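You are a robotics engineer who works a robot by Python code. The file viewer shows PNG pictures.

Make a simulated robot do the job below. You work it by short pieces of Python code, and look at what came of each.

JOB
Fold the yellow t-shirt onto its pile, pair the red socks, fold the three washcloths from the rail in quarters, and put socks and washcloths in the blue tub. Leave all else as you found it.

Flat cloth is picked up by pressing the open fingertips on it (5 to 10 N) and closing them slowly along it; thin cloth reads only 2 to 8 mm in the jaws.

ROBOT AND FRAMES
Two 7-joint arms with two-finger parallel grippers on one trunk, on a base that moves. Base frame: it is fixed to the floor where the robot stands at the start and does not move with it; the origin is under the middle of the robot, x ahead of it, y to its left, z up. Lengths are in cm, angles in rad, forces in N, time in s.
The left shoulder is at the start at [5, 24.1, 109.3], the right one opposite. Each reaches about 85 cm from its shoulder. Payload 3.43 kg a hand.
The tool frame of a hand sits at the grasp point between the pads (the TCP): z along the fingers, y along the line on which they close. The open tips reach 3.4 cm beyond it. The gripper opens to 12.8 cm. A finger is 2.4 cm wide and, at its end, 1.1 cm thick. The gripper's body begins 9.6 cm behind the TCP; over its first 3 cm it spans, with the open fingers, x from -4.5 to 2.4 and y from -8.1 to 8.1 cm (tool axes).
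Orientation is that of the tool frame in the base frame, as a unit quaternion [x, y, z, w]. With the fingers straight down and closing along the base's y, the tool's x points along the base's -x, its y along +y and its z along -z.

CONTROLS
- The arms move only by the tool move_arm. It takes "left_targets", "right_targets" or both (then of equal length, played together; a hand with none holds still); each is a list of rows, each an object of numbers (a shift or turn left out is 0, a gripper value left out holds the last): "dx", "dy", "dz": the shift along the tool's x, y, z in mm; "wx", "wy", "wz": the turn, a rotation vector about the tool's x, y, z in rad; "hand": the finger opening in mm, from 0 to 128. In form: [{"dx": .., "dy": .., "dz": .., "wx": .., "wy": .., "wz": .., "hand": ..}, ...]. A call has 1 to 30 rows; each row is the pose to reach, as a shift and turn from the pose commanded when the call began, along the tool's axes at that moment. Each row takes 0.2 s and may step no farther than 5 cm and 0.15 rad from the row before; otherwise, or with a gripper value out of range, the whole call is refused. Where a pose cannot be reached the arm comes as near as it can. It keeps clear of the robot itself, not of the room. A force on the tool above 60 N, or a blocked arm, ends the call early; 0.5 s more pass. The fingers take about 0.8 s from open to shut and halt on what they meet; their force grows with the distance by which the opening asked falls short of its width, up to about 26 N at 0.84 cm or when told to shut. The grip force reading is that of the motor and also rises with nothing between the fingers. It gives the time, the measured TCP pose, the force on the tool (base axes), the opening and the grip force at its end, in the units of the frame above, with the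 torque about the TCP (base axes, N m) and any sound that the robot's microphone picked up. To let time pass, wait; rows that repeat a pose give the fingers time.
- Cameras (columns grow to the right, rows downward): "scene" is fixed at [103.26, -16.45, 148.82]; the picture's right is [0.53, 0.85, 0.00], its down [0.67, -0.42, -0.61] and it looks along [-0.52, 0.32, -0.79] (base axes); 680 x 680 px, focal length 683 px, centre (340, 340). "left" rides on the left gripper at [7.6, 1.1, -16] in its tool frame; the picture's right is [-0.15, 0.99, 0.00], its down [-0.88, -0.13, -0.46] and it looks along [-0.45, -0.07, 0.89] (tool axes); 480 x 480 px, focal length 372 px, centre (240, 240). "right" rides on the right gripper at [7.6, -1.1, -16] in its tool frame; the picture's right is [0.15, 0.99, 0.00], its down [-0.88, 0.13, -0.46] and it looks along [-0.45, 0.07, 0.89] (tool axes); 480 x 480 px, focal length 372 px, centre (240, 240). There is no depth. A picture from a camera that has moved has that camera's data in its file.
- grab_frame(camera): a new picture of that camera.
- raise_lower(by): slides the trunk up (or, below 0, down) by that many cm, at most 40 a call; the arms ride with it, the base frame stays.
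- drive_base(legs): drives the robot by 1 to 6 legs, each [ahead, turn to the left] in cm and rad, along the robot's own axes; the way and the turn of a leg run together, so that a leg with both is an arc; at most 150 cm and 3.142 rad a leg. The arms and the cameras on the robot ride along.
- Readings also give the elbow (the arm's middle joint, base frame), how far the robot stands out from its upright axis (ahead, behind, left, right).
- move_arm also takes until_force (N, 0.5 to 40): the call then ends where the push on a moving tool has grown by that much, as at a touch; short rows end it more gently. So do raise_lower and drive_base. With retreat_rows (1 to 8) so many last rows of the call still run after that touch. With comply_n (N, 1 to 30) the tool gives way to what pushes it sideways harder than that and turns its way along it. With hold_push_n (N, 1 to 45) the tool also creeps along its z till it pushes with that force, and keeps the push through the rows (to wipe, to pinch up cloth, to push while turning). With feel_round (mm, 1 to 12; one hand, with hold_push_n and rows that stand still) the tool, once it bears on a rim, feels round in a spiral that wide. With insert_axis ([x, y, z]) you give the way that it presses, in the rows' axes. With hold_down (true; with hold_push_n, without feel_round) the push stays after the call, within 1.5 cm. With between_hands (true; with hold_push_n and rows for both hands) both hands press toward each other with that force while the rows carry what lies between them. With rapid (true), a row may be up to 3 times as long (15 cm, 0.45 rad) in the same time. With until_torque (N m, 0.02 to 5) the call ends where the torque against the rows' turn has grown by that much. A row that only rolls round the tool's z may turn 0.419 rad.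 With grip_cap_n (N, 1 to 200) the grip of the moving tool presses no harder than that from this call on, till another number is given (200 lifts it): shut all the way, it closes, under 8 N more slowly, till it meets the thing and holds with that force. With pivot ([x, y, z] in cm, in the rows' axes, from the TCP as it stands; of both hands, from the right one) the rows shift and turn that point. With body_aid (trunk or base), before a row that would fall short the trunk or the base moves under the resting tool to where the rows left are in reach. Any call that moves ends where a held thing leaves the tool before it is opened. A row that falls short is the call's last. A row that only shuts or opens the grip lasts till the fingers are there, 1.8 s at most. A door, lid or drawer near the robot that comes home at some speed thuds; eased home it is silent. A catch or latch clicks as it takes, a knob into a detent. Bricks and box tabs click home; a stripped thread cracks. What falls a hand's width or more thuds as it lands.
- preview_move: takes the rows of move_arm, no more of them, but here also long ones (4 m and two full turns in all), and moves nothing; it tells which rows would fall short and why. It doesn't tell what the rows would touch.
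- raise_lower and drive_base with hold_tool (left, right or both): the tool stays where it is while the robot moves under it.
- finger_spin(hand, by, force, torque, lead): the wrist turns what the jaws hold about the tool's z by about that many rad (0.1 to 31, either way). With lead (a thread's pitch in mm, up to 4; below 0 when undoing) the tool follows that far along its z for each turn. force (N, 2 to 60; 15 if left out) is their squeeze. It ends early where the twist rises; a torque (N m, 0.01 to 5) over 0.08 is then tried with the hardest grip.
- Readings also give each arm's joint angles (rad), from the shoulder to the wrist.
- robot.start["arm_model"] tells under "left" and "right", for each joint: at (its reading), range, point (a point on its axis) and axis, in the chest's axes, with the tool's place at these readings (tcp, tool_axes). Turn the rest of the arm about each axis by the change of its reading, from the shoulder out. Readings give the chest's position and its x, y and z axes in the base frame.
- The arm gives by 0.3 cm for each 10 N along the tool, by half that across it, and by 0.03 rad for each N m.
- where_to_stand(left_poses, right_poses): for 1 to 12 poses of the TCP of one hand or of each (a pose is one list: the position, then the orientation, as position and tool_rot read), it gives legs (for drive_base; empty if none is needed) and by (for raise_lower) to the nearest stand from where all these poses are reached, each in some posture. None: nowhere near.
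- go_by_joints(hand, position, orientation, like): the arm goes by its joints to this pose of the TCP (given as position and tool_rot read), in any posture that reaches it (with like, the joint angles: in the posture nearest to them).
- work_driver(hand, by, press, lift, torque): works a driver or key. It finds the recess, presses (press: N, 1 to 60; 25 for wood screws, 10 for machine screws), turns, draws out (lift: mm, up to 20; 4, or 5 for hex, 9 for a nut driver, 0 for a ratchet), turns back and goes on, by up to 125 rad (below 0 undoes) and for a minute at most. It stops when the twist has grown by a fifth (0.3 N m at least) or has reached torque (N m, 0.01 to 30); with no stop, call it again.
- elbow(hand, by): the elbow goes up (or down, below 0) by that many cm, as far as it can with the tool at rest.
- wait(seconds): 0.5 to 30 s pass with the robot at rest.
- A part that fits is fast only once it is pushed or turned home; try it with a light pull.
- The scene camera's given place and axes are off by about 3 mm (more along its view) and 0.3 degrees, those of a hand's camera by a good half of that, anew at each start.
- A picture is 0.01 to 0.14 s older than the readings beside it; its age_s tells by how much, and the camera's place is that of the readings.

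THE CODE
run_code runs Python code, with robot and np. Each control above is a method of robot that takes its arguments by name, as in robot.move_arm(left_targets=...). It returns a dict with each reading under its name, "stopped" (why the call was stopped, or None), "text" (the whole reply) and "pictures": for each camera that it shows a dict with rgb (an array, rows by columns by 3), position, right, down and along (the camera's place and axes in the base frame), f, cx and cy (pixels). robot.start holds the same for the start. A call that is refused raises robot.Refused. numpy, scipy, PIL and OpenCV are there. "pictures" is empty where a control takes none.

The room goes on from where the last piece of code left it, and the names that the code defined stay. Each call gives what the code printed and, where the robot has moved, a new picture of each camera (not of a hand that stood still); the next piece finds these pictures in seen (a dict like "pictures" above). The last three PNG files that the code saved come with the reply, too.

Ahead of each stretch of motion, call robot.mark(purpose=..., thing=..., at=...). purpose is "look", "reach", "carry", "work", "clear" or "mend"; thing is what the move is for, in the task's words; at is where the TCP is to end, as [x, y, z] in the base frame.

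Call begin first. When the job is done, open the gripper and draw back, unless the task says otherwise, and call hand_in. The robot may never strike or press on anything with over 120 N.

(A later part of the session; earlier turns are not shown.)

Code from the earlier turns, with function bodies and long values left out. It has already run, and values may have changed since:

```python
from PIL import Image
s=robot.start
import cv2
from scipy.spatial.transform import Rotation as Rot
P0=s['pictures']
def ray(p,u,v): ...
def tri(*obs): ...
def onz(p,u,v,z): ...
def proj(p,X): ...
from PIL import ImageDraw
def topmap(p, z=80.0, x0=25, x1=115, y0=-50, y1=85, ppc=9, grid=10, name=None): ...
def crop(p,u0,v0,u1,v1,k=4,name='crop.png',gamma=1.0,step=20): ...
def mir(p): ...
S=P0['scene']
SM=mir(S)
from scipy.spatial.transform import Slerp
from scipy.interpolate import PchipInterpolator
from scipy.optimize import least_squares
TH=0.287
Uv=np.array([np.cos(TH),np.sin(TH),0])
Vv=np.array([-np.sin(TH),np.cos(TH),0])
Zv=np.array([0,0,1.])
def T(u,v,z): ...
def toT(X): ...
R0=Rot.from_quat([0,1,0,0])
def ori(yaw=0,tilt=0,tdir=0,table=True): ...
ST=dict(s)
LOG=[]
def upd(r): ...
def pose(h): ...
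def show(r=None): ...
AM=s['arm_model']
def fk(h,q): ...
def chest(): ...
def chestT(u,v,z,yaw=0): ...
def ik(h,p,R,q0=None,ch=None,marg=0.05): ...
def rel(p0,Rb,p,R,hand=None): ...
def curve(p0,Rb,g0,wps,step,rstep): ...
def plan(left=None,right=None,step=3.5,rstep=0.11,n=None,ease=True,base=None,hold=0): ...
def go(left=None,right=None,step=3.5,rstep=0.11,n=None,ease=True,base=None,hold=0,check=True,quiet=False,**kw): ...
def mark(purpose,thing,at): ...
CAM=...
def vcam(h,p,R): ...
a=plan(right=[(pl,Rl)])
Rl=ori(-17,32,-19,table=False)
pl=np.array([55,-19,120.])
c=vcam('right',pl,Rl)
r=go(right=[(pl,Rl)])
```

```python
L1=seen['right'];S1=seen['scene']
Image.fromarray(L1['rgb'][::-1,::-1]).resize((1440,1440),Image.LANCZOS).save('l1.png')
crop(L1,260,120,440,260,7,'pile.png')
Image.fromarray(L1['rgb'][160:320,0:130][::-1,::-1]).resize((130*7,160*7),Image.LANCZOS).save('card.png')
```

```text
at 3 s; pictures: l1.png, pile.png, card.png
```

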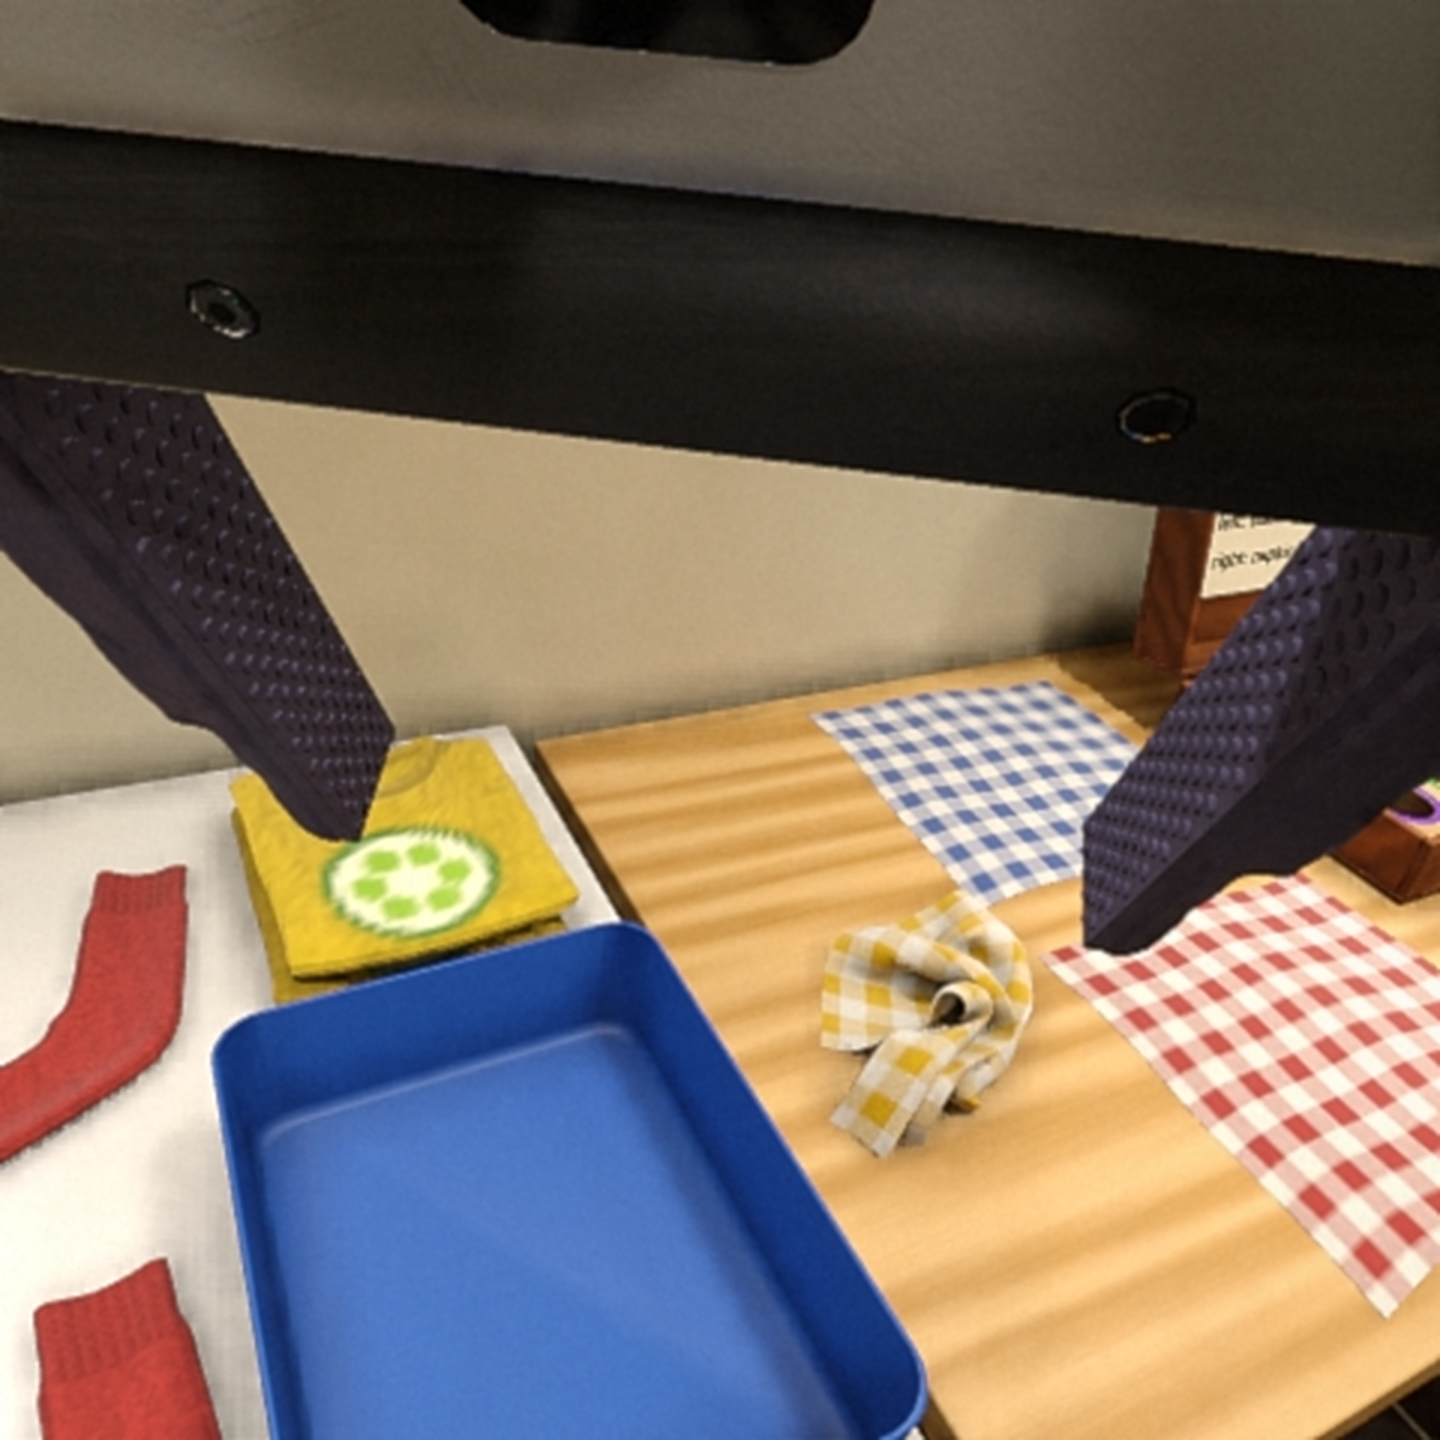

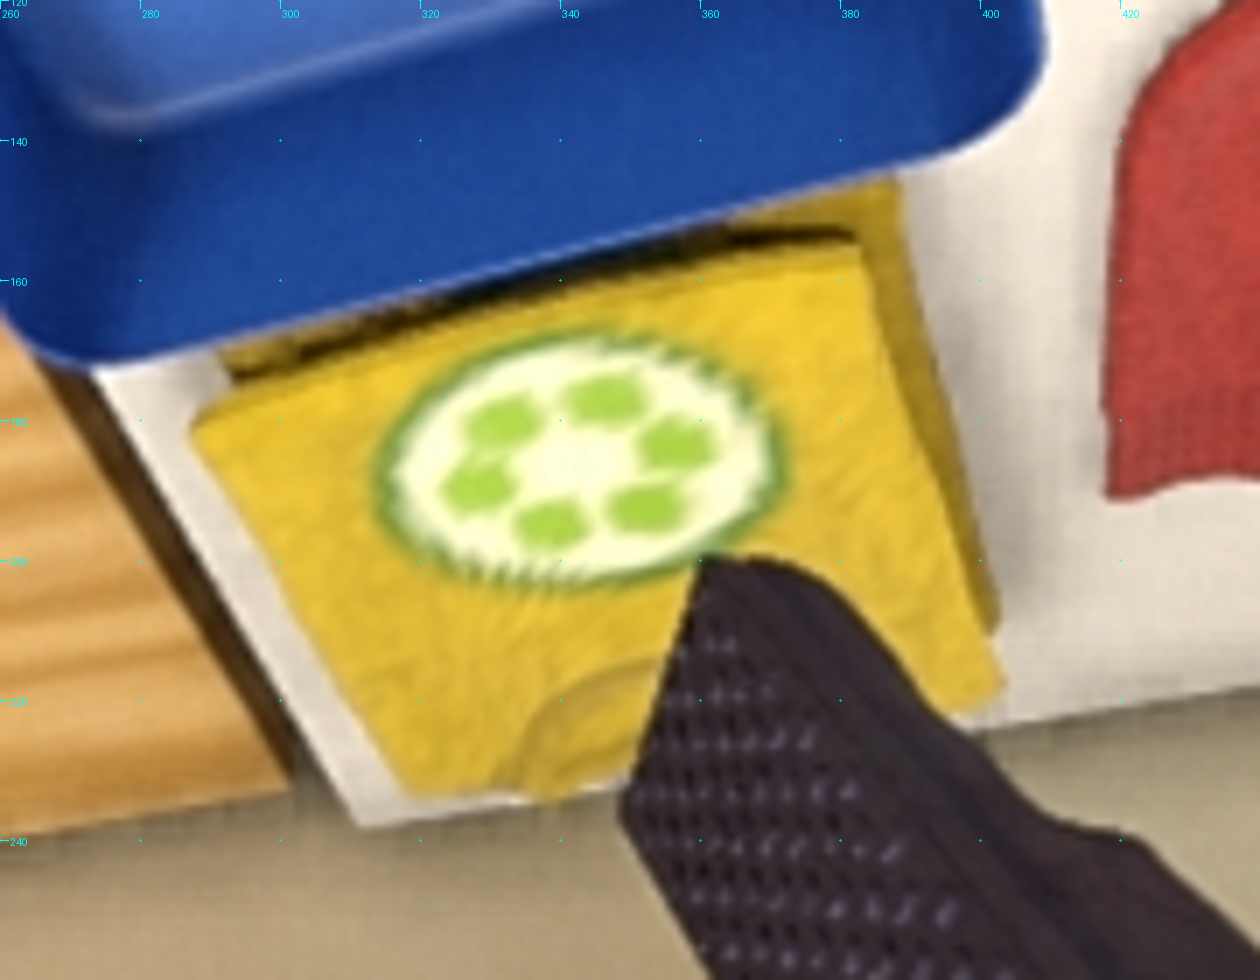

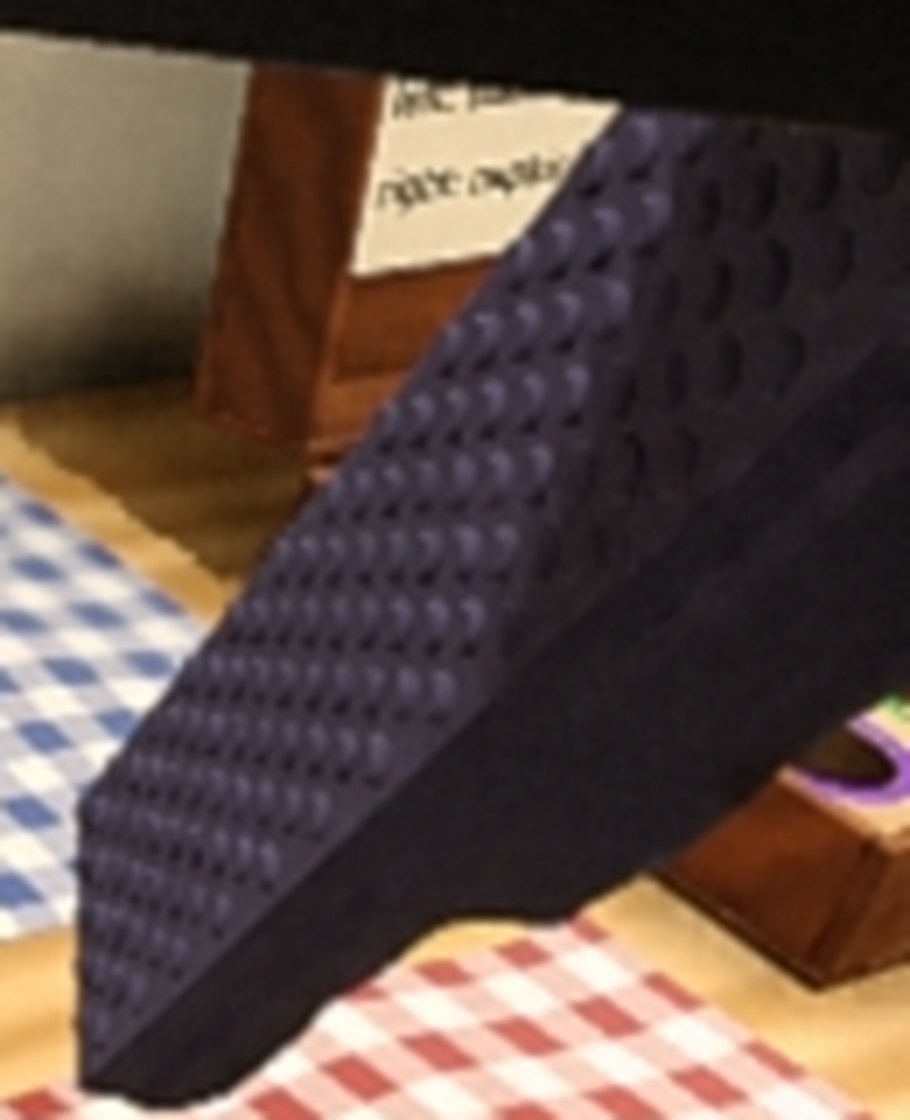

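```python
def tt(*o):
    X,r=tri(*o);return toT(X).round(1),r
def oz(p,u,v,z=80): return toT(onz(p,u,v,z)).round(1)
crop(S1,290,590,480,680,6,'pileS.png')
print('pile corner',tt((S1,377,613),(L1,382.5,155)))
print('print near',tt((S1,352,661),(L1,366,172)))
print('sock2 cuff',tt((S1,564,657),(L1,449,188)))
print('sock1 cuff',tt((S1,349,447),(L1,468,44)),tt((S1,324,484),(L1,425,59)))
print('tub corner',tt((S1,339,522),(L1,407,135)))
for z in(80,82,83,84,85):
    print(z,[oz(L1,u,v,z) for u,v in[(382.5,155),(287,182),(318,233),(403,218),(338,235)]])
print('table far',oz(L1,311,238),oz(L1,479,211),oz(L1,275,175))
for z in(72,75,80):
    print('wood',z,oz(L1,301,232,z),oz(L1,170,10,z),oz(L1,0,25,z),oz(S1,0,594,z),oz(S1,62,680,z))
def topT(p,z=80.0,u0=35,u1=115,v0=-55,v1=60,ppc=10,grid=5,name='top.png',gamma=1.0,pts=None):
    H=int((u1-u0)*ppc);W=int((v1-v0)*ppc)
    r,c=np.mgrid[0:H,0:W]
    X=(u1-r/ppc)[...,None]*Uv+(v1-c/ppc)[...,None]*Vv+z*Zv
    uv=proj(p,X).astype(np.float32);zz=(X-p['position'])@p['along']; uv[zz<1]=-10
    im=cv2.remap(p['rgb'],uv[...,0]-0.5,uv[...,1]-0.5,cv2.INTER_CUBIC)
    im=((im/255.)**gamma*255).astype(np.uint8)
    I=Image.fromarray(im);d=ImageDraw.Draw(I,'RGBA')
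    if grid:
        for x in np.arange(np.ceil(u0/grid)*grid,u1,grid):
            d.line([(0,(u1-x)*ppc),(W,(u1-x)*ppc)],fill=(0,255,255,60));d.text((2,(u1-x)*ppc),'%g'%x,fill=(0,255,255,255))
        for y in np.arange(np.ceil(v0/grid)*grid,v1,grid):
            d.line([((v1-y)*ppc,0),((v1-y)*ppc,H)],fill=(0,255,255,60));d.text(((v1-y)*ppc+2,2),'%g'%y,fill=(0,255,255,255))
    for a in pts or []:
        x,y=(v1-a[1])*ppc,(u1-a[0])*ppc;d.ellipse([x-3,y-3,x+3,y+3],outline=(255,0,255,255),width=2)
    if name: I.save(name)
    return I
topT(S1);topT(L1,z=80,u0=35,u1=120,v0=-140,v1=-5,ppc=8,grid=10,name='top2.png')
```

```text
pile corner (array([ 84.1, -29. ,  82.9]), array([0.52, 0.52]))
print near (array([ 85.5, -33. ,  84.2]), array([0.43, 0.43]))
sock2 cuff (array([ 99.4, -19.5,  80.6]), array([0.13, 0.13]))
sock1 cuff (array([ 70. , -16.6,  80.9]), array([0.31, 0.31])) (array([ 70.7, -21.5,  80.1]), array([0.3, 0.3]))
tub corner (array([ 76.8, -25.5,  86.9]), array([0.01, 0.01]))
80 [array([ 86.9, -29.7,  80. ]), array([ 88., -48.,  80.]), array([107.8, -47.4,  80. ]), array([107.6, -28.6,  80. ]), array([110.1, -43.2,  80. ])]
82 [array([ 84.8, -29.5,  82. ]), array([ 85.9, -47.1,  82. ]), array([104.9, -46.6,  82. ]), array([104.6, -28.5,  82. ]), array([107.1, -42.5,  82. ])]
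83 [array([ 83.7, -29.5,  83. ]), array([ 84.8, -46.7,  83. ]), array([103.4, -46.2,  83. ]), array([103.2, -28.4,  83. ]), array([105.5, -42.2,  83. ])]
84 [array([ 82.7, -29.4,  84. ]), array([ 83.7, -46.2,  84. ]), array([101.9, -45.7,  84. ]), array([101.7, -28.4,  84. ]), array([104. , -41.9,  84. ])]
85 [array([ 81.6, -29.4,  85. ]), array([ 82.6, -45.8,  85. ]), array([100.4, -45.3,  85. ]), array([100.2, -28.4,  85. ]), array([102.5, -41.5,  85. ])]
table far [109.5 -49.7  80. ] [109.7 -14.3  80. ] [ 85.3 -49.4  80. ]
wood 72 [117.8 -55.1  72. ] [ 53.9 -54.3  72. ] [ 44.5 -81.7  72. ] [ 50.2 -52.   72. ] [ 62.7 -52.4  72. ]
wood 75 [113.4 -53.6  75. ] [ 52.9 -52.8  75. ] [ 44.  -78.8  75. ] [ 51.9 -51.7  75. ] [ 63.9 -52.1  75. ]
wood 80 [106.2 -51.1  80. ] [ 51.2 -50.4  80. ] [ 43.1 -74.   80. ] [ 54.8 -51.2  80. ] [ 66.  -51.6  80. ]
at 3 s; pictures: pileS.png, top.png, top2.png
```

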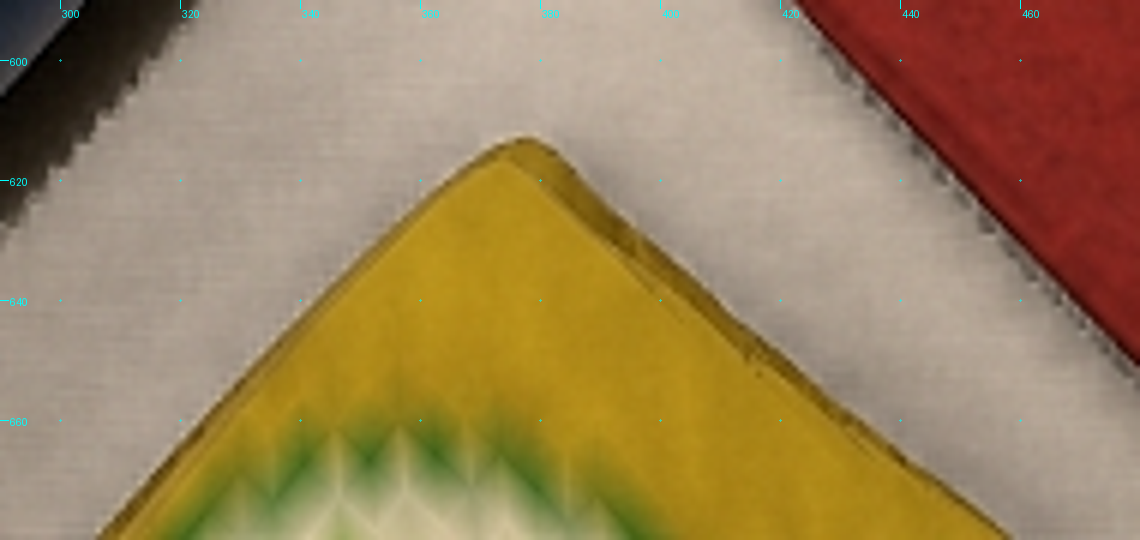

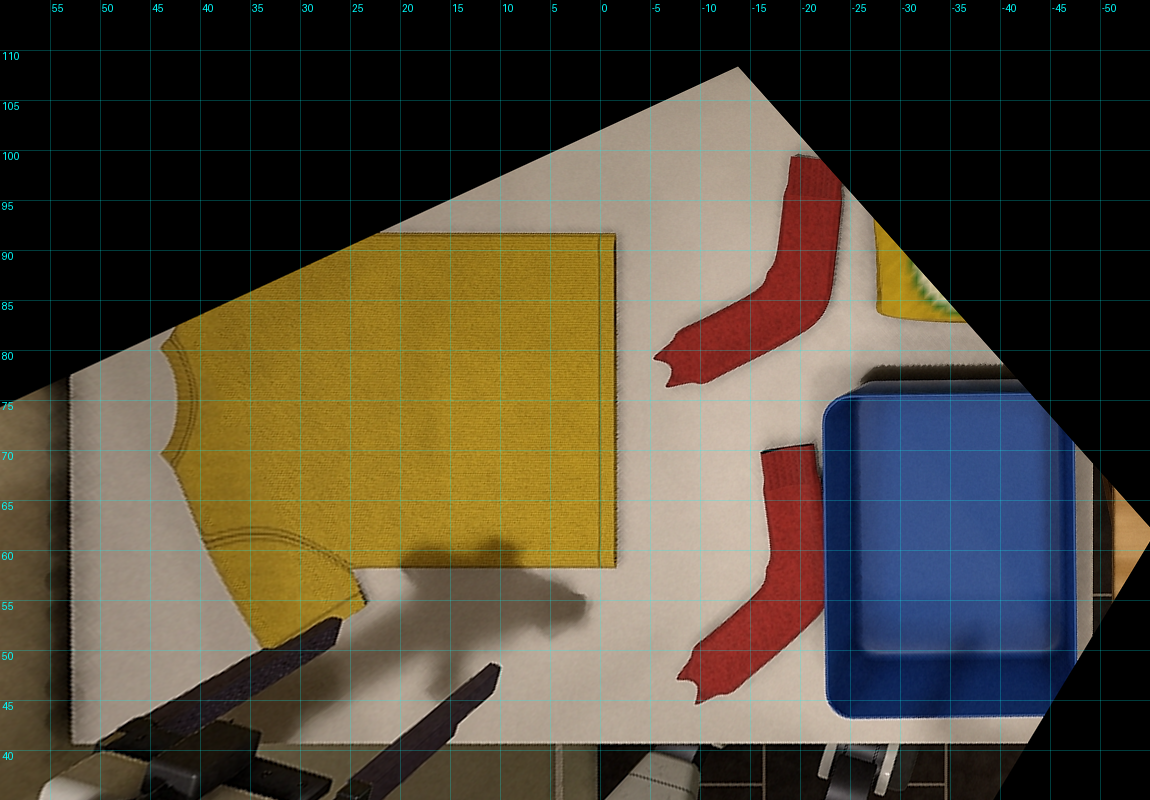

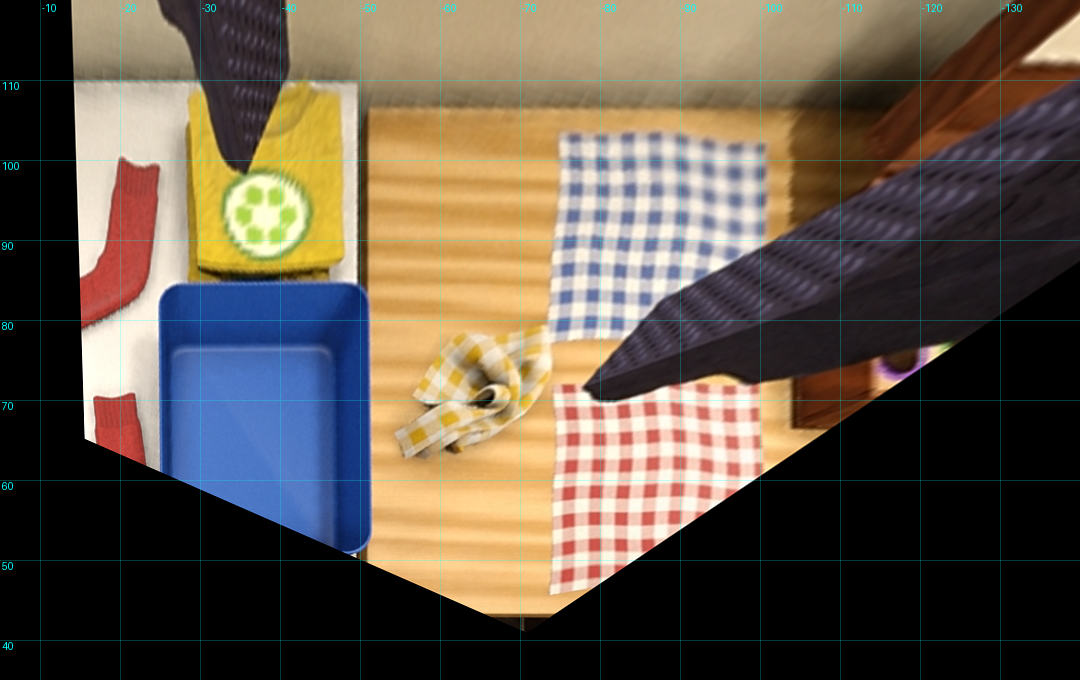

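```python
crop(S1,0,0,240,240,5,'body.png',0.6,10)
def simseq(h,poses,ch,q0=None,verbose=True):
    q=np.array(ST[h+'_joint angles'] if q0 is None else q0);out=[]
    c,A=ch
    a,B,_=fk(h,q);p=A@a+c;R=Rot.from_matrix(A@B)
    for (p1,R1) in poses:
        n=int(max(np.linalg.norm(p1-p)/4,(R.inv()*R1).magnitude()/0.12,1))+1
        sl=Slerp([0,1],Rot.concatenate([R,R1]));em=0;vm=-99
        for t in np.linspace(0,1,n+1)[1:]:
            q,e,er,el=ik(h,p+(p1-p)*t,sl(t),q,ch);em=max(em,e+30*er);vm=max(vm,toT(el)[1])
        if verbose: print(h,toT(p1).round(1),'err %.2f'%em,'elbow',toT(el).round(0),'maxv %.0f'%vm,q.round(2))
        p,R=p1,R1
    return q
def tip(u,v,z,R): return T(u,v,z)-R.apply([0,0,3.4])
def TP(u,v,z,*a):
    R=ori(*a);return tip(u,v,z,R),R
ch=chestT(24,-6.5,109.3)
simseq('left',[TP(53,29,81,-24,0),TP(66,29,94,0,0),TP(80,29,82,24,-10,24),TP(97,29,81,24,25,24),TP(83,29,94,0,35),TP(70,29,82,-24,45,-24)],ch)
simseq('right',[TP(59.5,2,81,0,15),TP(66,2,88,0,0),TP(74,2,82,0,-8),TP(90.5,2,81,0,25),TP(83,2,88,0,35),TP(76,2,82,0,45)],ch)
```

```text
left [53.  29.  84.4] err 0.00 elbow [ 30.  49. 109.] maxv 49 [ 1.61  1.59 -1.66  2.37 -1.61  1.53 -2.78]
left [66.  29.  97.4] err 0.00 elbow [ 42.  46. 113.] maxv 48 [ 1.83  1.18 -1.51  1.83 -1.4   1.83 -2.47]
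left [80.5 29.2 85.3] err 0.00 elbow [ 55.  35. 109.] maxv 44 [ 1.58  0.67 -1.62  0.88 -1.44  1.68 -2.51]
left [95.7 28.4 84.1] err 0.00 elbow [ 57.  30. 108.] maxv 35 [ 1.55  0.49 -1.7   0.76 -1.79  1.14 -2.37]
left [81.  29.  96.8] err 0.00 elbow [ 43.  45. 112.] maxv 45 [ 1.8   1.17 -1.63  1.81 -1.83  1.21 -2.45]
left [67.8 30.  84.4] err 0.06 elbow [ 27.  49. 112.] maxv 49 [ 0.9   1.73 -1.27  2.19 -1.85  0.44 -2.95]
right [58.6  2.  84.3] err 0.00 elbow [ 59. -26. 114.] maxv -26 [ 1.73 -0.07 -1.76  1.83  1.42 -1.43  1.93]
right [66.   2.  91.4] err 0.00 elbow [ 59. -27. 114.] maxv -27 [ 1.73 -0.04 -1.58  1.38  1.73 -1.59  1.42]
right [74.5  2.  85.4] err 0.00 elbow [ 59. -21. 110.] maxv -21 [ 1.58 -0.25 -1.63  0.7   1.74 -1.62  0.95]
right [89.1  2.  84.1] err 0.00 elbow [ 58. -19. 109.] maxv -19 [ 1.57 -0.32 -1.81  0.53  1.42 -1.17  0.94]
right [81.   2.  90.8] err 0.00 elbow [ 59. -26. 116.] maxv -23 [ 1.8  -0.08 -1.84  1.33  1.24 -1.27  1.51]
right [73.6  2.  84.4] err 0.00 elbow [ 59. -25. 114.] maxv -25 [ 1.74 -0.12 -1.98  1.68  0.91 -1.37  2.  ]
at 3 s; pictures: body.png
```

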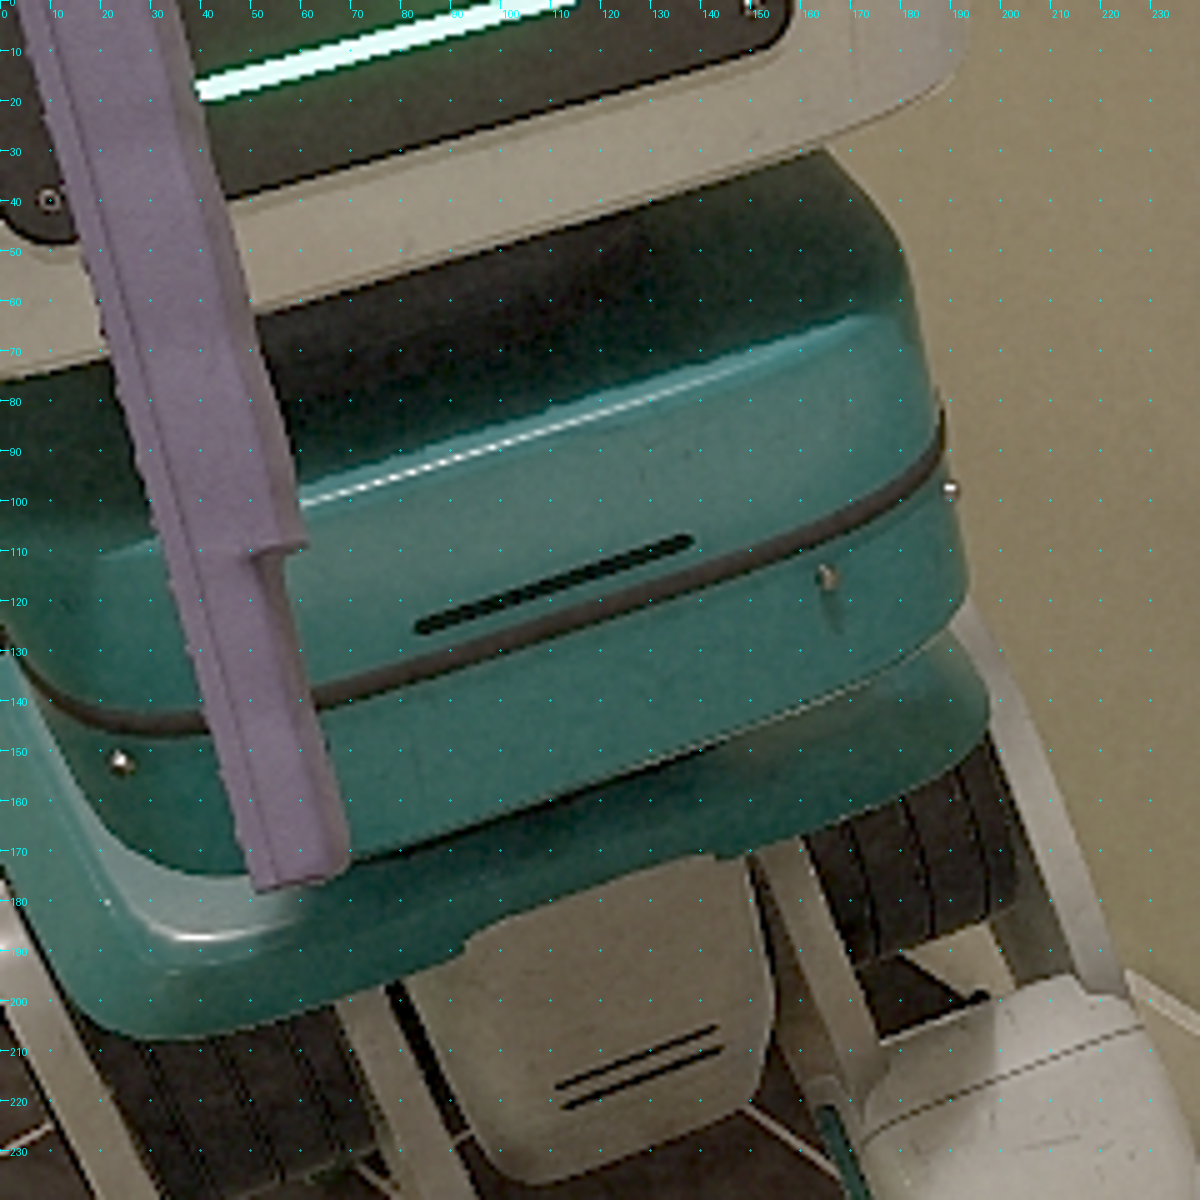

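```python
for n,a,b in [('slot',(83,125.5),(138,108)),('chest screws',(10,40),(150,1)),('notch',(92,189),(143,171))]:
    print(n,tri((S1,*a),(mir(S1),*b)))
def ike(h,p,R,ez,q0=None,ch=None,marg=0.08):
    """IK with wished elbow height"""
    c,A=ch if ch is not None else chest()
    pl=A.T@(np.asarray(p)-c);Rl=A.T@R.as_matrix()
    rg=np.array(AM[h]['range']);lo=rg[:,0]+marg;hi=rg[:,1]-marg
    q0=np.clip(np.array(ST[h+'_joint angles'] if q0 is None else q0,float),lo+1e-4,hi-1e-4)
    def f(q):
        a,B,pts=fk(h,q);return np.r_[a-pl,30*Rot.from_matrix(B@Rl.T).as_rotvec(),0.05*(pts[3][2]+c[2]-ez),0.02*(q-q0)]
    o=least_squares(f,q0,bounds=(lo,hi),max_nfev=200)
    e=f(o.x);return o.x,np.linalg.norm(e[:3]),np.linalg.norm(e[3:6])/30,A@fk(h,o.x)[2][3]+c
for chh in [chestT(24,-6.5,109.3),chestT(24,-6.5,119)]:
  for ez in (126,130,96):
    q,e,er,el=ike('left',*TP(53,29,87,24,0),ez,ch=chh);print('---',chh[0][2],ez,q.round(2),e,toT(el).round())
    simseq('left',[TP(53,29,81,24,10),TP(66,29,94,0,0),TP(80,29,82,-24,-10,-24),TP(97,29,81,-24,25,-24),TP(83,29,94,0,35),TP(70,29,82,24,40,24)],chh,q)
```

```text
slot (array([16.53, -3.96, 93.28]), array([0.02, 0.02]))
chest screws (array([ 17.05,  -8.79, 107.1 ]), array([0.05, 0.05]))
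notch (array([ 6.31, -4.45, 75.34]), array([0.01, 0.01]))
--- 109.3 126 [ 0.07  2.14 -0.15  2.36 -1.18  1.13 -2.09] 8.726092501044642e-05 [ 30.  44. 126.]
left [52.4 29.  84.3] err 1.78 elbow [ 30.  45. 124.] maxv 45 [ 0.09  2.08 -0.42  2.46 -1.57  0.87 -1.93]
left [66.  29.  97.4] err 0.00 elbow [ 39.  40. 128.] maxv 45 [-0.4   2.3   0.37  1.83 -0.95  1.29 -2.69]
left [80.5 28.8 85.3] err 8.87 elbow [ 53.  35. 120.] maxv 39 [-1.1   2.5   0.76  1.38 -1.17  1.29 -2.95]
left [95.7 29.6 84.1] err 11.78 elbow [ 53.  35. 119.] maxv 35 [-1.1   2.52  0.56  1.32 -1.2   0.52 -2.95]
left [81.  29.  96.8] err 6.77 elbow [ 42.  43. 122.] maxv 43 [-0.7   2.14  0.66  1.81 -1.6   0.87 -2.39]
left [68.  28.1 84.6] err 0.00 elbow [ 41.  45. 116.] maxv 45 [-0.92  2.    0.55  2.38 -2.45  1.21 -1.27]
--- 109.3 130 [ 0.03  2.31 -0.19  2.36 -1.08  0.98 -2.17] 7.084078589868792e-05 [ 30.  41. 130.]
left [52.4 29.  84.3] err 1.78 elbow [ 31.  43. 128.] maxv 43 [-0.02  2.23 -0.39  2.46 -1.52  0.7  -1.93]
left [66.  29.  97.4] err 0.00 elbow [ 39.  39. 129.] maxv 42 [-0.38  2.35  0.31  1.83 -0.9   1.25 -2.72]
left [80.5 28.8 85.3] err 8.87 elbow [ 53.  35. 120.] maxv 39 [-1.1   2.5   0.76  1.38 -1.17  1.29 -2.95]
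left [95.7 29.6 84.1] err 11.78 elbow [ 53.  35. 119.] maxv 35 [-1.1   2.52  0.56  1.32 -1.2   0.52 -2.95]
left [81.  29.  96.8] err 6.77 elbow [ 42.  43. 122.] maxv 43 [-0.7   2.14  0.66  1.81 -1.6   0.87 -2.39]
left [68.  28.1 84.6] err 0.00 elbow [ 41.  45. 116.] maxv 45 [-0.92  2.    0.55  2.38 -2.45  1.21 -1.27]
--- 109.3 96 [ 2.69  1.59 -2.49  2.36 -1.44  1.73 -1.93] 0.0600653976905855 [ 31.  49. 109.]
left [52.4 29.  84.3] err 1.79 elbow [ 26.  48. 102.] maxv 48 [ 2.55  1.85 -2.52  2.46 -1.8   1.64 -2.02]
left [66.  29.  97.4] err 0.00 elbow [ 40.  44. 121.] maxv 49 [ 2.47  1.07 -2.33  1.83 -1.18  1.54 -2.55]
left [80.5 28.8 85.3] err 7.02 elbow [ 53.  37. 110.] maxv 43 [ 1.62  0.74 -1.67  1.26 -1.57  1.65 -2.95]
left [95.7 29.6 84.1] err 9.93 elbow [ 53.  37. 111.] maxv 38 [ 1.68  0.74 -1.96  1.17 -1.57  0.83 -2.95]
left [81.  29.  96.8] err 5.54 elbow [ 42.  45. 114.] maxv 45 [ 1.9   1.17 -1.77  1.81 -1.8   1.16 -2.43]
left [68.  28.1 84.6] err 0.00 elbow [ 39.  47. 109.] maxv 47 [ 1.65  1.3  -1.94  2.38 -2.48  1.37 -1.48]
--- 119.0 126 [-0.23  1.83 -0.09  2.36 -1.62  1.16 -1.91] 0.000231222545231177 [ 33.  48. 126.]
left [52.4 29.  84.3] err 0.00 elbow [ 32.  48. 124.] maxv 48 [-0.22  1.78 -0.4   2.43 -2.11  0.91 -1.68]
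left [66.  29.  97.4] err 0.00 elbow [ 42.  43. 132.] maxv 48 [-0.66  2.18  0.45  1.9  -1.19  1.15 -2.57]
left [80.5 28.8 85.3] err 11.46 elbow [ 53.  35. 129.] maxv 41 [-1.1   2.52  0.52  1.5  -1.15  0.96 -2.95]
left [95.7 29.6 84.1] err 15.48 elbow [ 53.  35. 129.] maxv 35 [-1.1   2.52  0.37  1.43 -1.18  0.28 -2.95]
left [81.  29.  96.8] err 9.73 elbow [ 46.  37. 136.] maxv 37 [-0.72  2.44  0.2   1.83 -1.76  0.36 -2.02]
left [68.  28.1 84.6] err 0.00 elbow [ 51.  38. 128.] maxv 43 [-1.1   2.4   0.26  2.24 -2.76  1.03 -0.68]
--- 119.0 130 [-0.28  1.98 -0.11  2.36 -1.57  1.01 -1.9 ] 0.0001557646987370141 [ 34.  46. 130.]
left [52.4 29.  84.3] err 0.00 elbow [ 33.  48. 125.] maxv 48 [-0.3   1.83 -0.35  2.43 -2.12  0.87 -1.65]
left [66.  29.  97.4] err 0.00 elbow [ 42.  42. 133.] maxv 47 [-0.65  2.2   0.42  1.9  -1.17  1.14 -2.57]
left [80.5 28.8 85.3] err 11.46 elbow [ 53.  35. 129.] maxv 40 [-1.1   2.52  0.52  1.5  -1.15  0.96 -2.95]
left [95.7 29.6 84.1] err 15.48 elbow [ 53.  35. 129.] maxv 35 [-1.1   2.52  0.37  1.43 -1.18  0.28 -2.95]
left [81.  29.  96.8] err 9.73 elbow [ 46.  37. 136.] maxv 37 [-0.72  2.44  0.2   1.83 -1.76  0.36 -2.02]
left [68.  28.1 84.6] err 0.00 elbow [ 51.  38. 128.] maxv 43 [-1.1   2.4   0.26  2.24 -2.76  1.03 -0.68]
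--- 119.0 96 [ 2.29  1.59 -2.49  2.36 -1.72  1.44 -1.94] 0.07411230985878914 [ 30.  49. 118.]
left [52.4 29.  84.3] err 0.00 elbow [ 27.  49. 116.] maxv 49 [ 2.03  1.7  -2.52  2.43 -2.12  1.19 -1.87]
left [66.  29.  97.4] err 0.00 elbow [ 41.  45. 126.] maxv 49 [ 2.18  1.15 -2.25  1.9  -1.38  1.39 -2.49]
left [80.5 28.8 85.3] err 7.08 elbow [ 54.  36. 117.] maxv 44 [ 1.53  0.7  -1.84  1.22 -1.57  1.42 -2.95]
left [95.7 29.6 84.1] err 9.89 elbow [ 54.  36. 117.] maxv 36 [ 1.54  0.67 -2.06  1.07 -1.57  0.63 -2.95]
left [81.  29.  96.8] err 5.36 elbow [ 43.  45. 121.] maxv 45 [ 1.77  1.17 -1.91  1.83 -1.98  0.94 -2.31]
left [68.  28.1 84.6] err 0.00 elbow [ 42.  46. 116.] maxv 46 [ 1.4   1.2  -2.03  2.24 -2.78  1.25 -1.28]
at 3 s; pictures: none, as the robot has not moved
```

```python
for (ur,vr,zc) in [(15,-4.2,109.3),(18,-5,109.3),(21,-6,109.3),(21,-9,109.3)]:
    chh=chestT(ur,vr,zc)
    q,e,er,el=ike('left',*TP(53.5,29,84,15,0),121,q0=[2.5,1.0,-2.2,2,-1.3,1.4,-2.3],ch=chh);print('---',ur,vr,q.round(2),round(e,2),toT(el).round())
    simseq('left',[TP(53.5,29,80.3,15,0),TP(66,29,94,10,0),TP(80,29,82,5,0,5)],chh,q)
    q,e,er,el=ike('left',*TP(53.5,29,84,15,0),98,q0=[1.0,1.0,-1.0,2,-1.3,1.8,-2.3],ch=chestT(ur,vr,zc+8));print('down',q.round(2),round(e,2),toT(el).round())
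```

```text
--- 15 -4.2 [ 2.39  1.13 -2.49  2.06 -1.35  1.3  -2.13] 0.0 [ 31.  47. 119.]
left [53.5 29.  83.7] err 0.00 elbow [ 32.  47. 118.] maxv 47 [ 2.3   1.11 -2.52  2.06 -1.42  1.2  -2.1 ]
left [66.  29.  97.4] err 0.00 elbow [ 38.  41. 123.] maxv 46 [ 2.27  0.79 -2.29  1.45 -1.08  1.47 -2.5 ]
left [80.  29.  85.4] err 0.60 elbow [ 49.  30. 109.] maxv 39 [ 1.58  0.39 -1.61  0.49 -1.54  1.55 -2.95]
down [ 0.45  0.95 -0.39  2.04 -2.02  1.93 -2.23] 0.01 [ 30.  45. 101.]
--- 18 -5 [ 2.44  1.26 -2.49  2.17 -1.41  1.38 -2.1 ] 0.01 [ 31.  48. 116.]
left [53.5 29.  83.7] err 0.00 elbow [ 32.  48. 116.] maxv 48 [ 2.34  1.25 -2.52  2.17 -1.5   1.28 -2.08]
left [66.  29.  97.4] err 0.00 elbow [ 39.  42. 123.] maxv 47 [ 2.33  0.89 -2.28  1.59 -1.12  1.49 -2.45]
left [80.  29.  85.4] err 0.00 elbow [ 51.  32. 114.] maxv 41 [ 1.8   0.49 -2.21  0.79 -1.05  1.36 -2.88]
down [ 0.29  1.   -0.25  2.15 -2.01  1.93 -2.23] 0.01 [ 30.  45. 101.]
--- 21 -6 [ 2.49  1.42 -2.49  2.26 -1.48  1.5  -2.1 ] 0.03 [ 31.  49. 113.]
left [53.5 29.  83.7] err 0.00 elbow [ 31.  49. 113.] maxv 49 [ 2.39  1.42 -2.52  2.26 -1.57  1.4  -2.09]
left [66.  29.  97.4] err 0.00 elbow [ 40.  43. 122.] maxv 48 [ 2.38  0.99 -2.29  1.71 -1.16  1.52 -2.41]
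left [80.  29.  85.4] err 0.00 elbow [ 51.  35. 116.] maxv 42 [ 1.87  0.62 -2.22  1.03 -1.1   1.31 -2.79]
down [ 0.1   1.02 -0.08  2.24 -1.99  1.93 -2.24] 0.01 [ 30.  44. 101.]
--- 21 -9 [ 2.53  1.53 -2.49  2.21 -1.52  1.58 -2.21] 0.04 [ 29.  46. 111.]
left [53.5 29.  83.7] err 0.00 elbow [ 29.  46. 110.] maxv 46 [ 2.42  1.53 -2.52  2.21 -1.6   1.48 -2.21]
left [66.  29.  97.4] err 0.00 elbow [ 38.  41. 121.] maxv 46 [ 2.4   1.04 -2.31  1.67 -1.19  1.55 -2.49]
left [80.  29.  85.4] err 0.00 elbow [ 51.  33. 115.] maxv 40 [ 1.86  0.65 -2.23  0.98 -1.1   1.32 -2.87]
down [ 0.    1.02  0.07  2.19 -2.    1.93 -2.35] 0.01 [ 28.  42. 101.]
at 3 s; pictures: none, as the robot has not moved
```

```python
mark('reach','yellow t-shirt',T(71,13,94))
r=upd(robot.drive_base(legs=[[5,-0.27],[12.5,0]]));show(r)
print(list(r['pictures']))
L2=r['pictures'].get('right') or robot.grab_frame(camera='right')['pictures']['right']
hd=ST['robot x, y, heading'][2]
r=upd(robot.drive_base(legs=[[5.5,TH-hd]]));show(r);print(r['text'])
Image.fromarray(L2['rgb'][::-1,::-1]).resize((960,960),Image.LANCZOS).save('l2.png')
```

```text
left T [ 71.74 -15.45  93.98] z-axis [ 0.  0. -1.] y-axis [0.53 0.85 0.  ] F [ 0.7  0.5 -1.4] grip 12.81 0.0 elbowT [ 63.  13. 114.] q [1.744, 0.738, -1.566, 1.504, -1.45, 1.698, -2.367]
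right T [ 51.9  -53.87 119.96] z-axis [ 0.33 -0.42 -0.85] y-axis [ 0.76  0.65 -0.02] F [ 0.4 -0.2  1. ] grip 12.81 0.0 elbowT [ 19. -54. 127.] q [2.236, 0.482, -1.555, 1.363, 1.555, -1.808, 1.121]
t 5.5 base [16.78, -3.82, -0.271] chest [17.05, -4.02, 109.33] [ 15.2  -8.7 109.3]
[]
left T [72.   14.1  93.96] z-axis [ 0.  0. -1.] y-axis [-0.  1.  0.] F [-0.3  1.2 -1.7] grip 12.81 0.1 elbowT [ 49.  33. 114.] q [1.742, 0.738, -1.566, 1.504, -1.45, 1.7, -2.367]
right T [ 75.49 -29.   119.96] z-axis [ 0.5  -0.17 -0.85] y-axis [ 0.3   0.95 -0.02] F [-0.2 -0.4  1.5] grip 12.81 0.1 elbowT [ 48. -47. 127.] q [2.236, 0.482, -1.553, 1.365, 1.555, -1.808, 1.122]
t 7.8 base [22.21, -4.03, 0.289] chest [22.49, -3.94, 109.33] [ 20.5 -10.1 109.3]
time: 7.8
left_position: [65.06, 33.9, 93.96]
left_tool_rot: [-0.144, 0.99, 0.0, 0.0]
left_force: [-0.6, 1.1, -1.7]
left_moment: [-0.1, -0.11, -0.09]
left_grip_width: 12.81
left_gripper_force: 0.1
left_joint angles: [1.742, 0.738, -1.566, 1.504, -1.45, 1.7, -2.367]
left_elbow: [37.8, 46.0, 113.5]
right_position: [80.61, -6.45, 119.96]
right_tool_rot: [0.005, 0.961, -0.012, 0.276]
right_force: [-0.1, -0.4, 1.5]
right_moment: [0.1, 0.19, -0.16]
right_grip_width: 12.81
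right_gripper_force: 0.1
right_joint angles: [2.236, 0.482, -1.553, 1.365, 1.555, -1.808, 1.122]
right_elbow: [59.1, -31.3, 126.9]
trunk travel left (down, up): [-26.5, 13.6]
robot x, y, heading: [22.21, -4.03, 0.289]
stands out: [60.0, 28.0, 50.0, 43.0]
chest position: [22.49, -3.94, 109.33]
chest axes: [[0.9587, 0.2844, 0.0], [-0.2844, 0.9587, -0.0001], [0.0, 0.0001, 1.0]]
at 8 s; pictures: scene, right, left, l2.png
```

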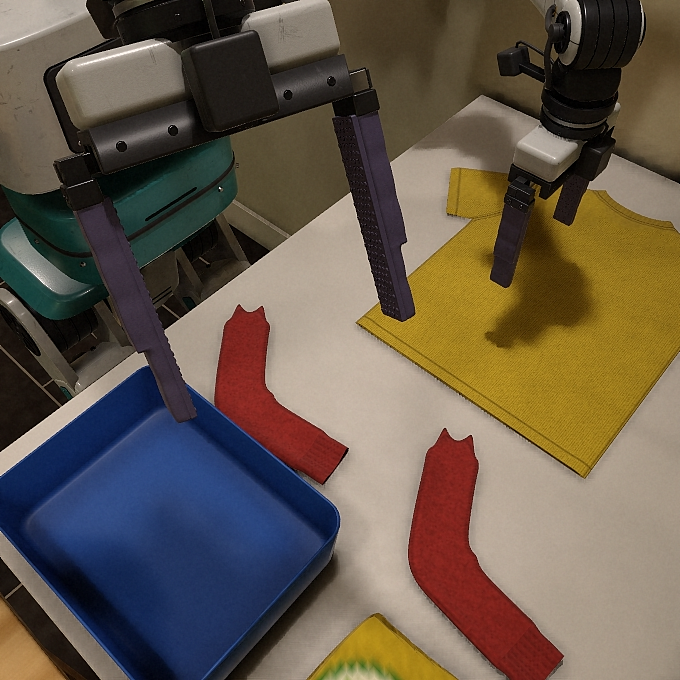

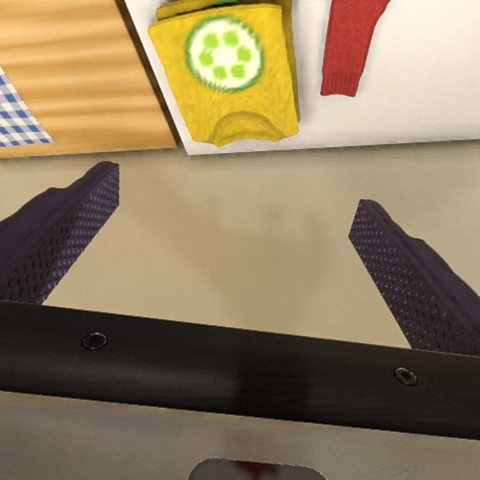

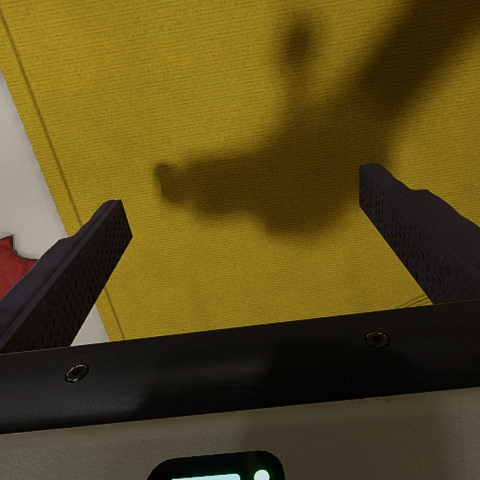

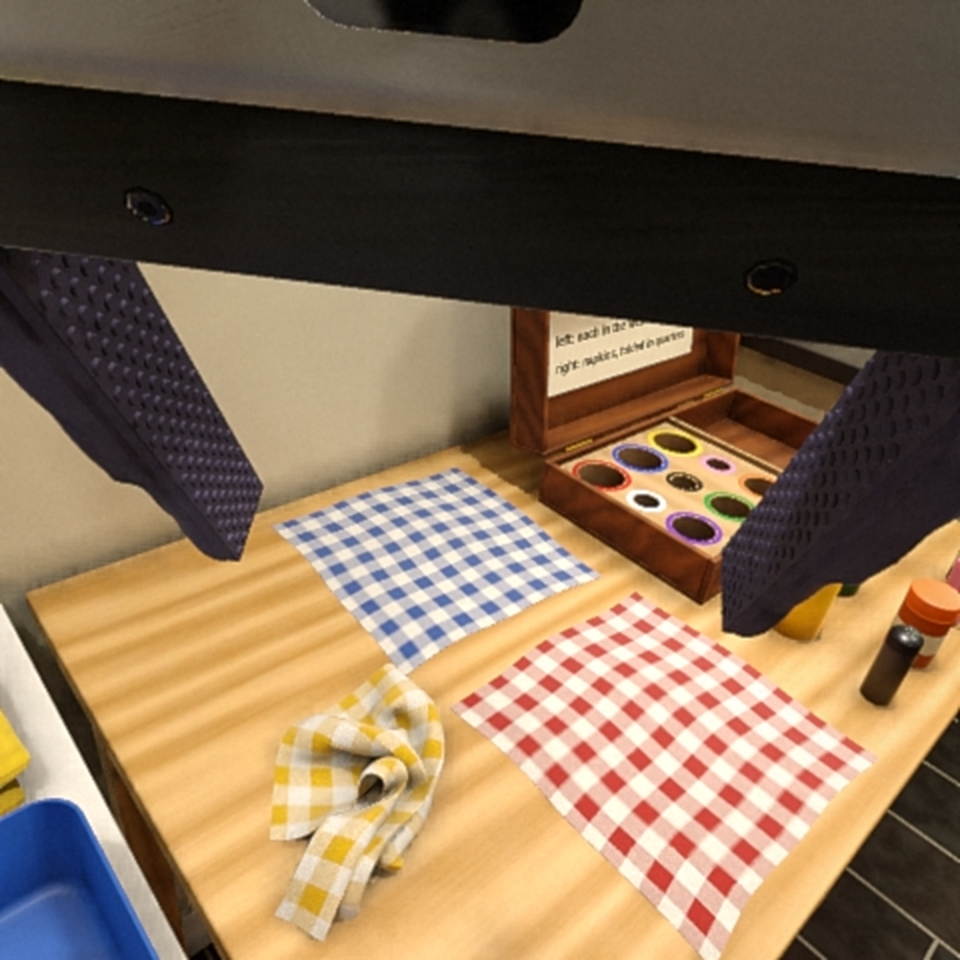

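```python
L3=seen['right'];M3=seen['left'];S3=seen['scene']
for n,a,b in [('nearL',(382.5,156),(280,9)),('nearR',(287,182),(149,29)),('farR',(318,233),(193,140)),('farL',(403,218),(298,133)),('print',(343,186),(224,55)),('tblcorner',(311,238),(188,155)),('cuff',(449,188),(355,97)),('wood',(301,232),(177,149))]:
    print(n,tt((L1,*a),(L3,*b)))
topT(L3,z=83,u0=78,u1=113,v0=-55,v1=-10,ppc=22,name='top2.png')
topT(M3,z=80,u0=55,u1=95,v0=-12,v1=35,ppc=20,name='top3.png')
topT(S3,z=80.3,u0=45,u1=95,v0=-5,v1=50,ppc=20,name='top.png')
```

```text
nearL (array([ 84.1, -29.6,  82.9]), array([0.04, 0.04]))
nearR (array([ 84. , -46.2,  83.6]), array([0.14, 0.14]))
farR (array([103.1, -46. ,  83.2]), array([0.04, 0.04]))
farL (array([103.4, -28.4,  82.8]), array([0., 0.]))
print (array([ 88.3, -37.2,  83.9]), array([0.08, 0.08]))
tblcorner (array([110. , -49.7,  79.6]), array([0.07, 0.07]))
cuff (array([ 99. , -19.8,  80.8]), array([0.09, 0.09]))
wood (array([111. , -52.8,  76.8]), array([0.04, 0.04]))
at 8 s; pictures: top2.png, top3.png, top.png
```

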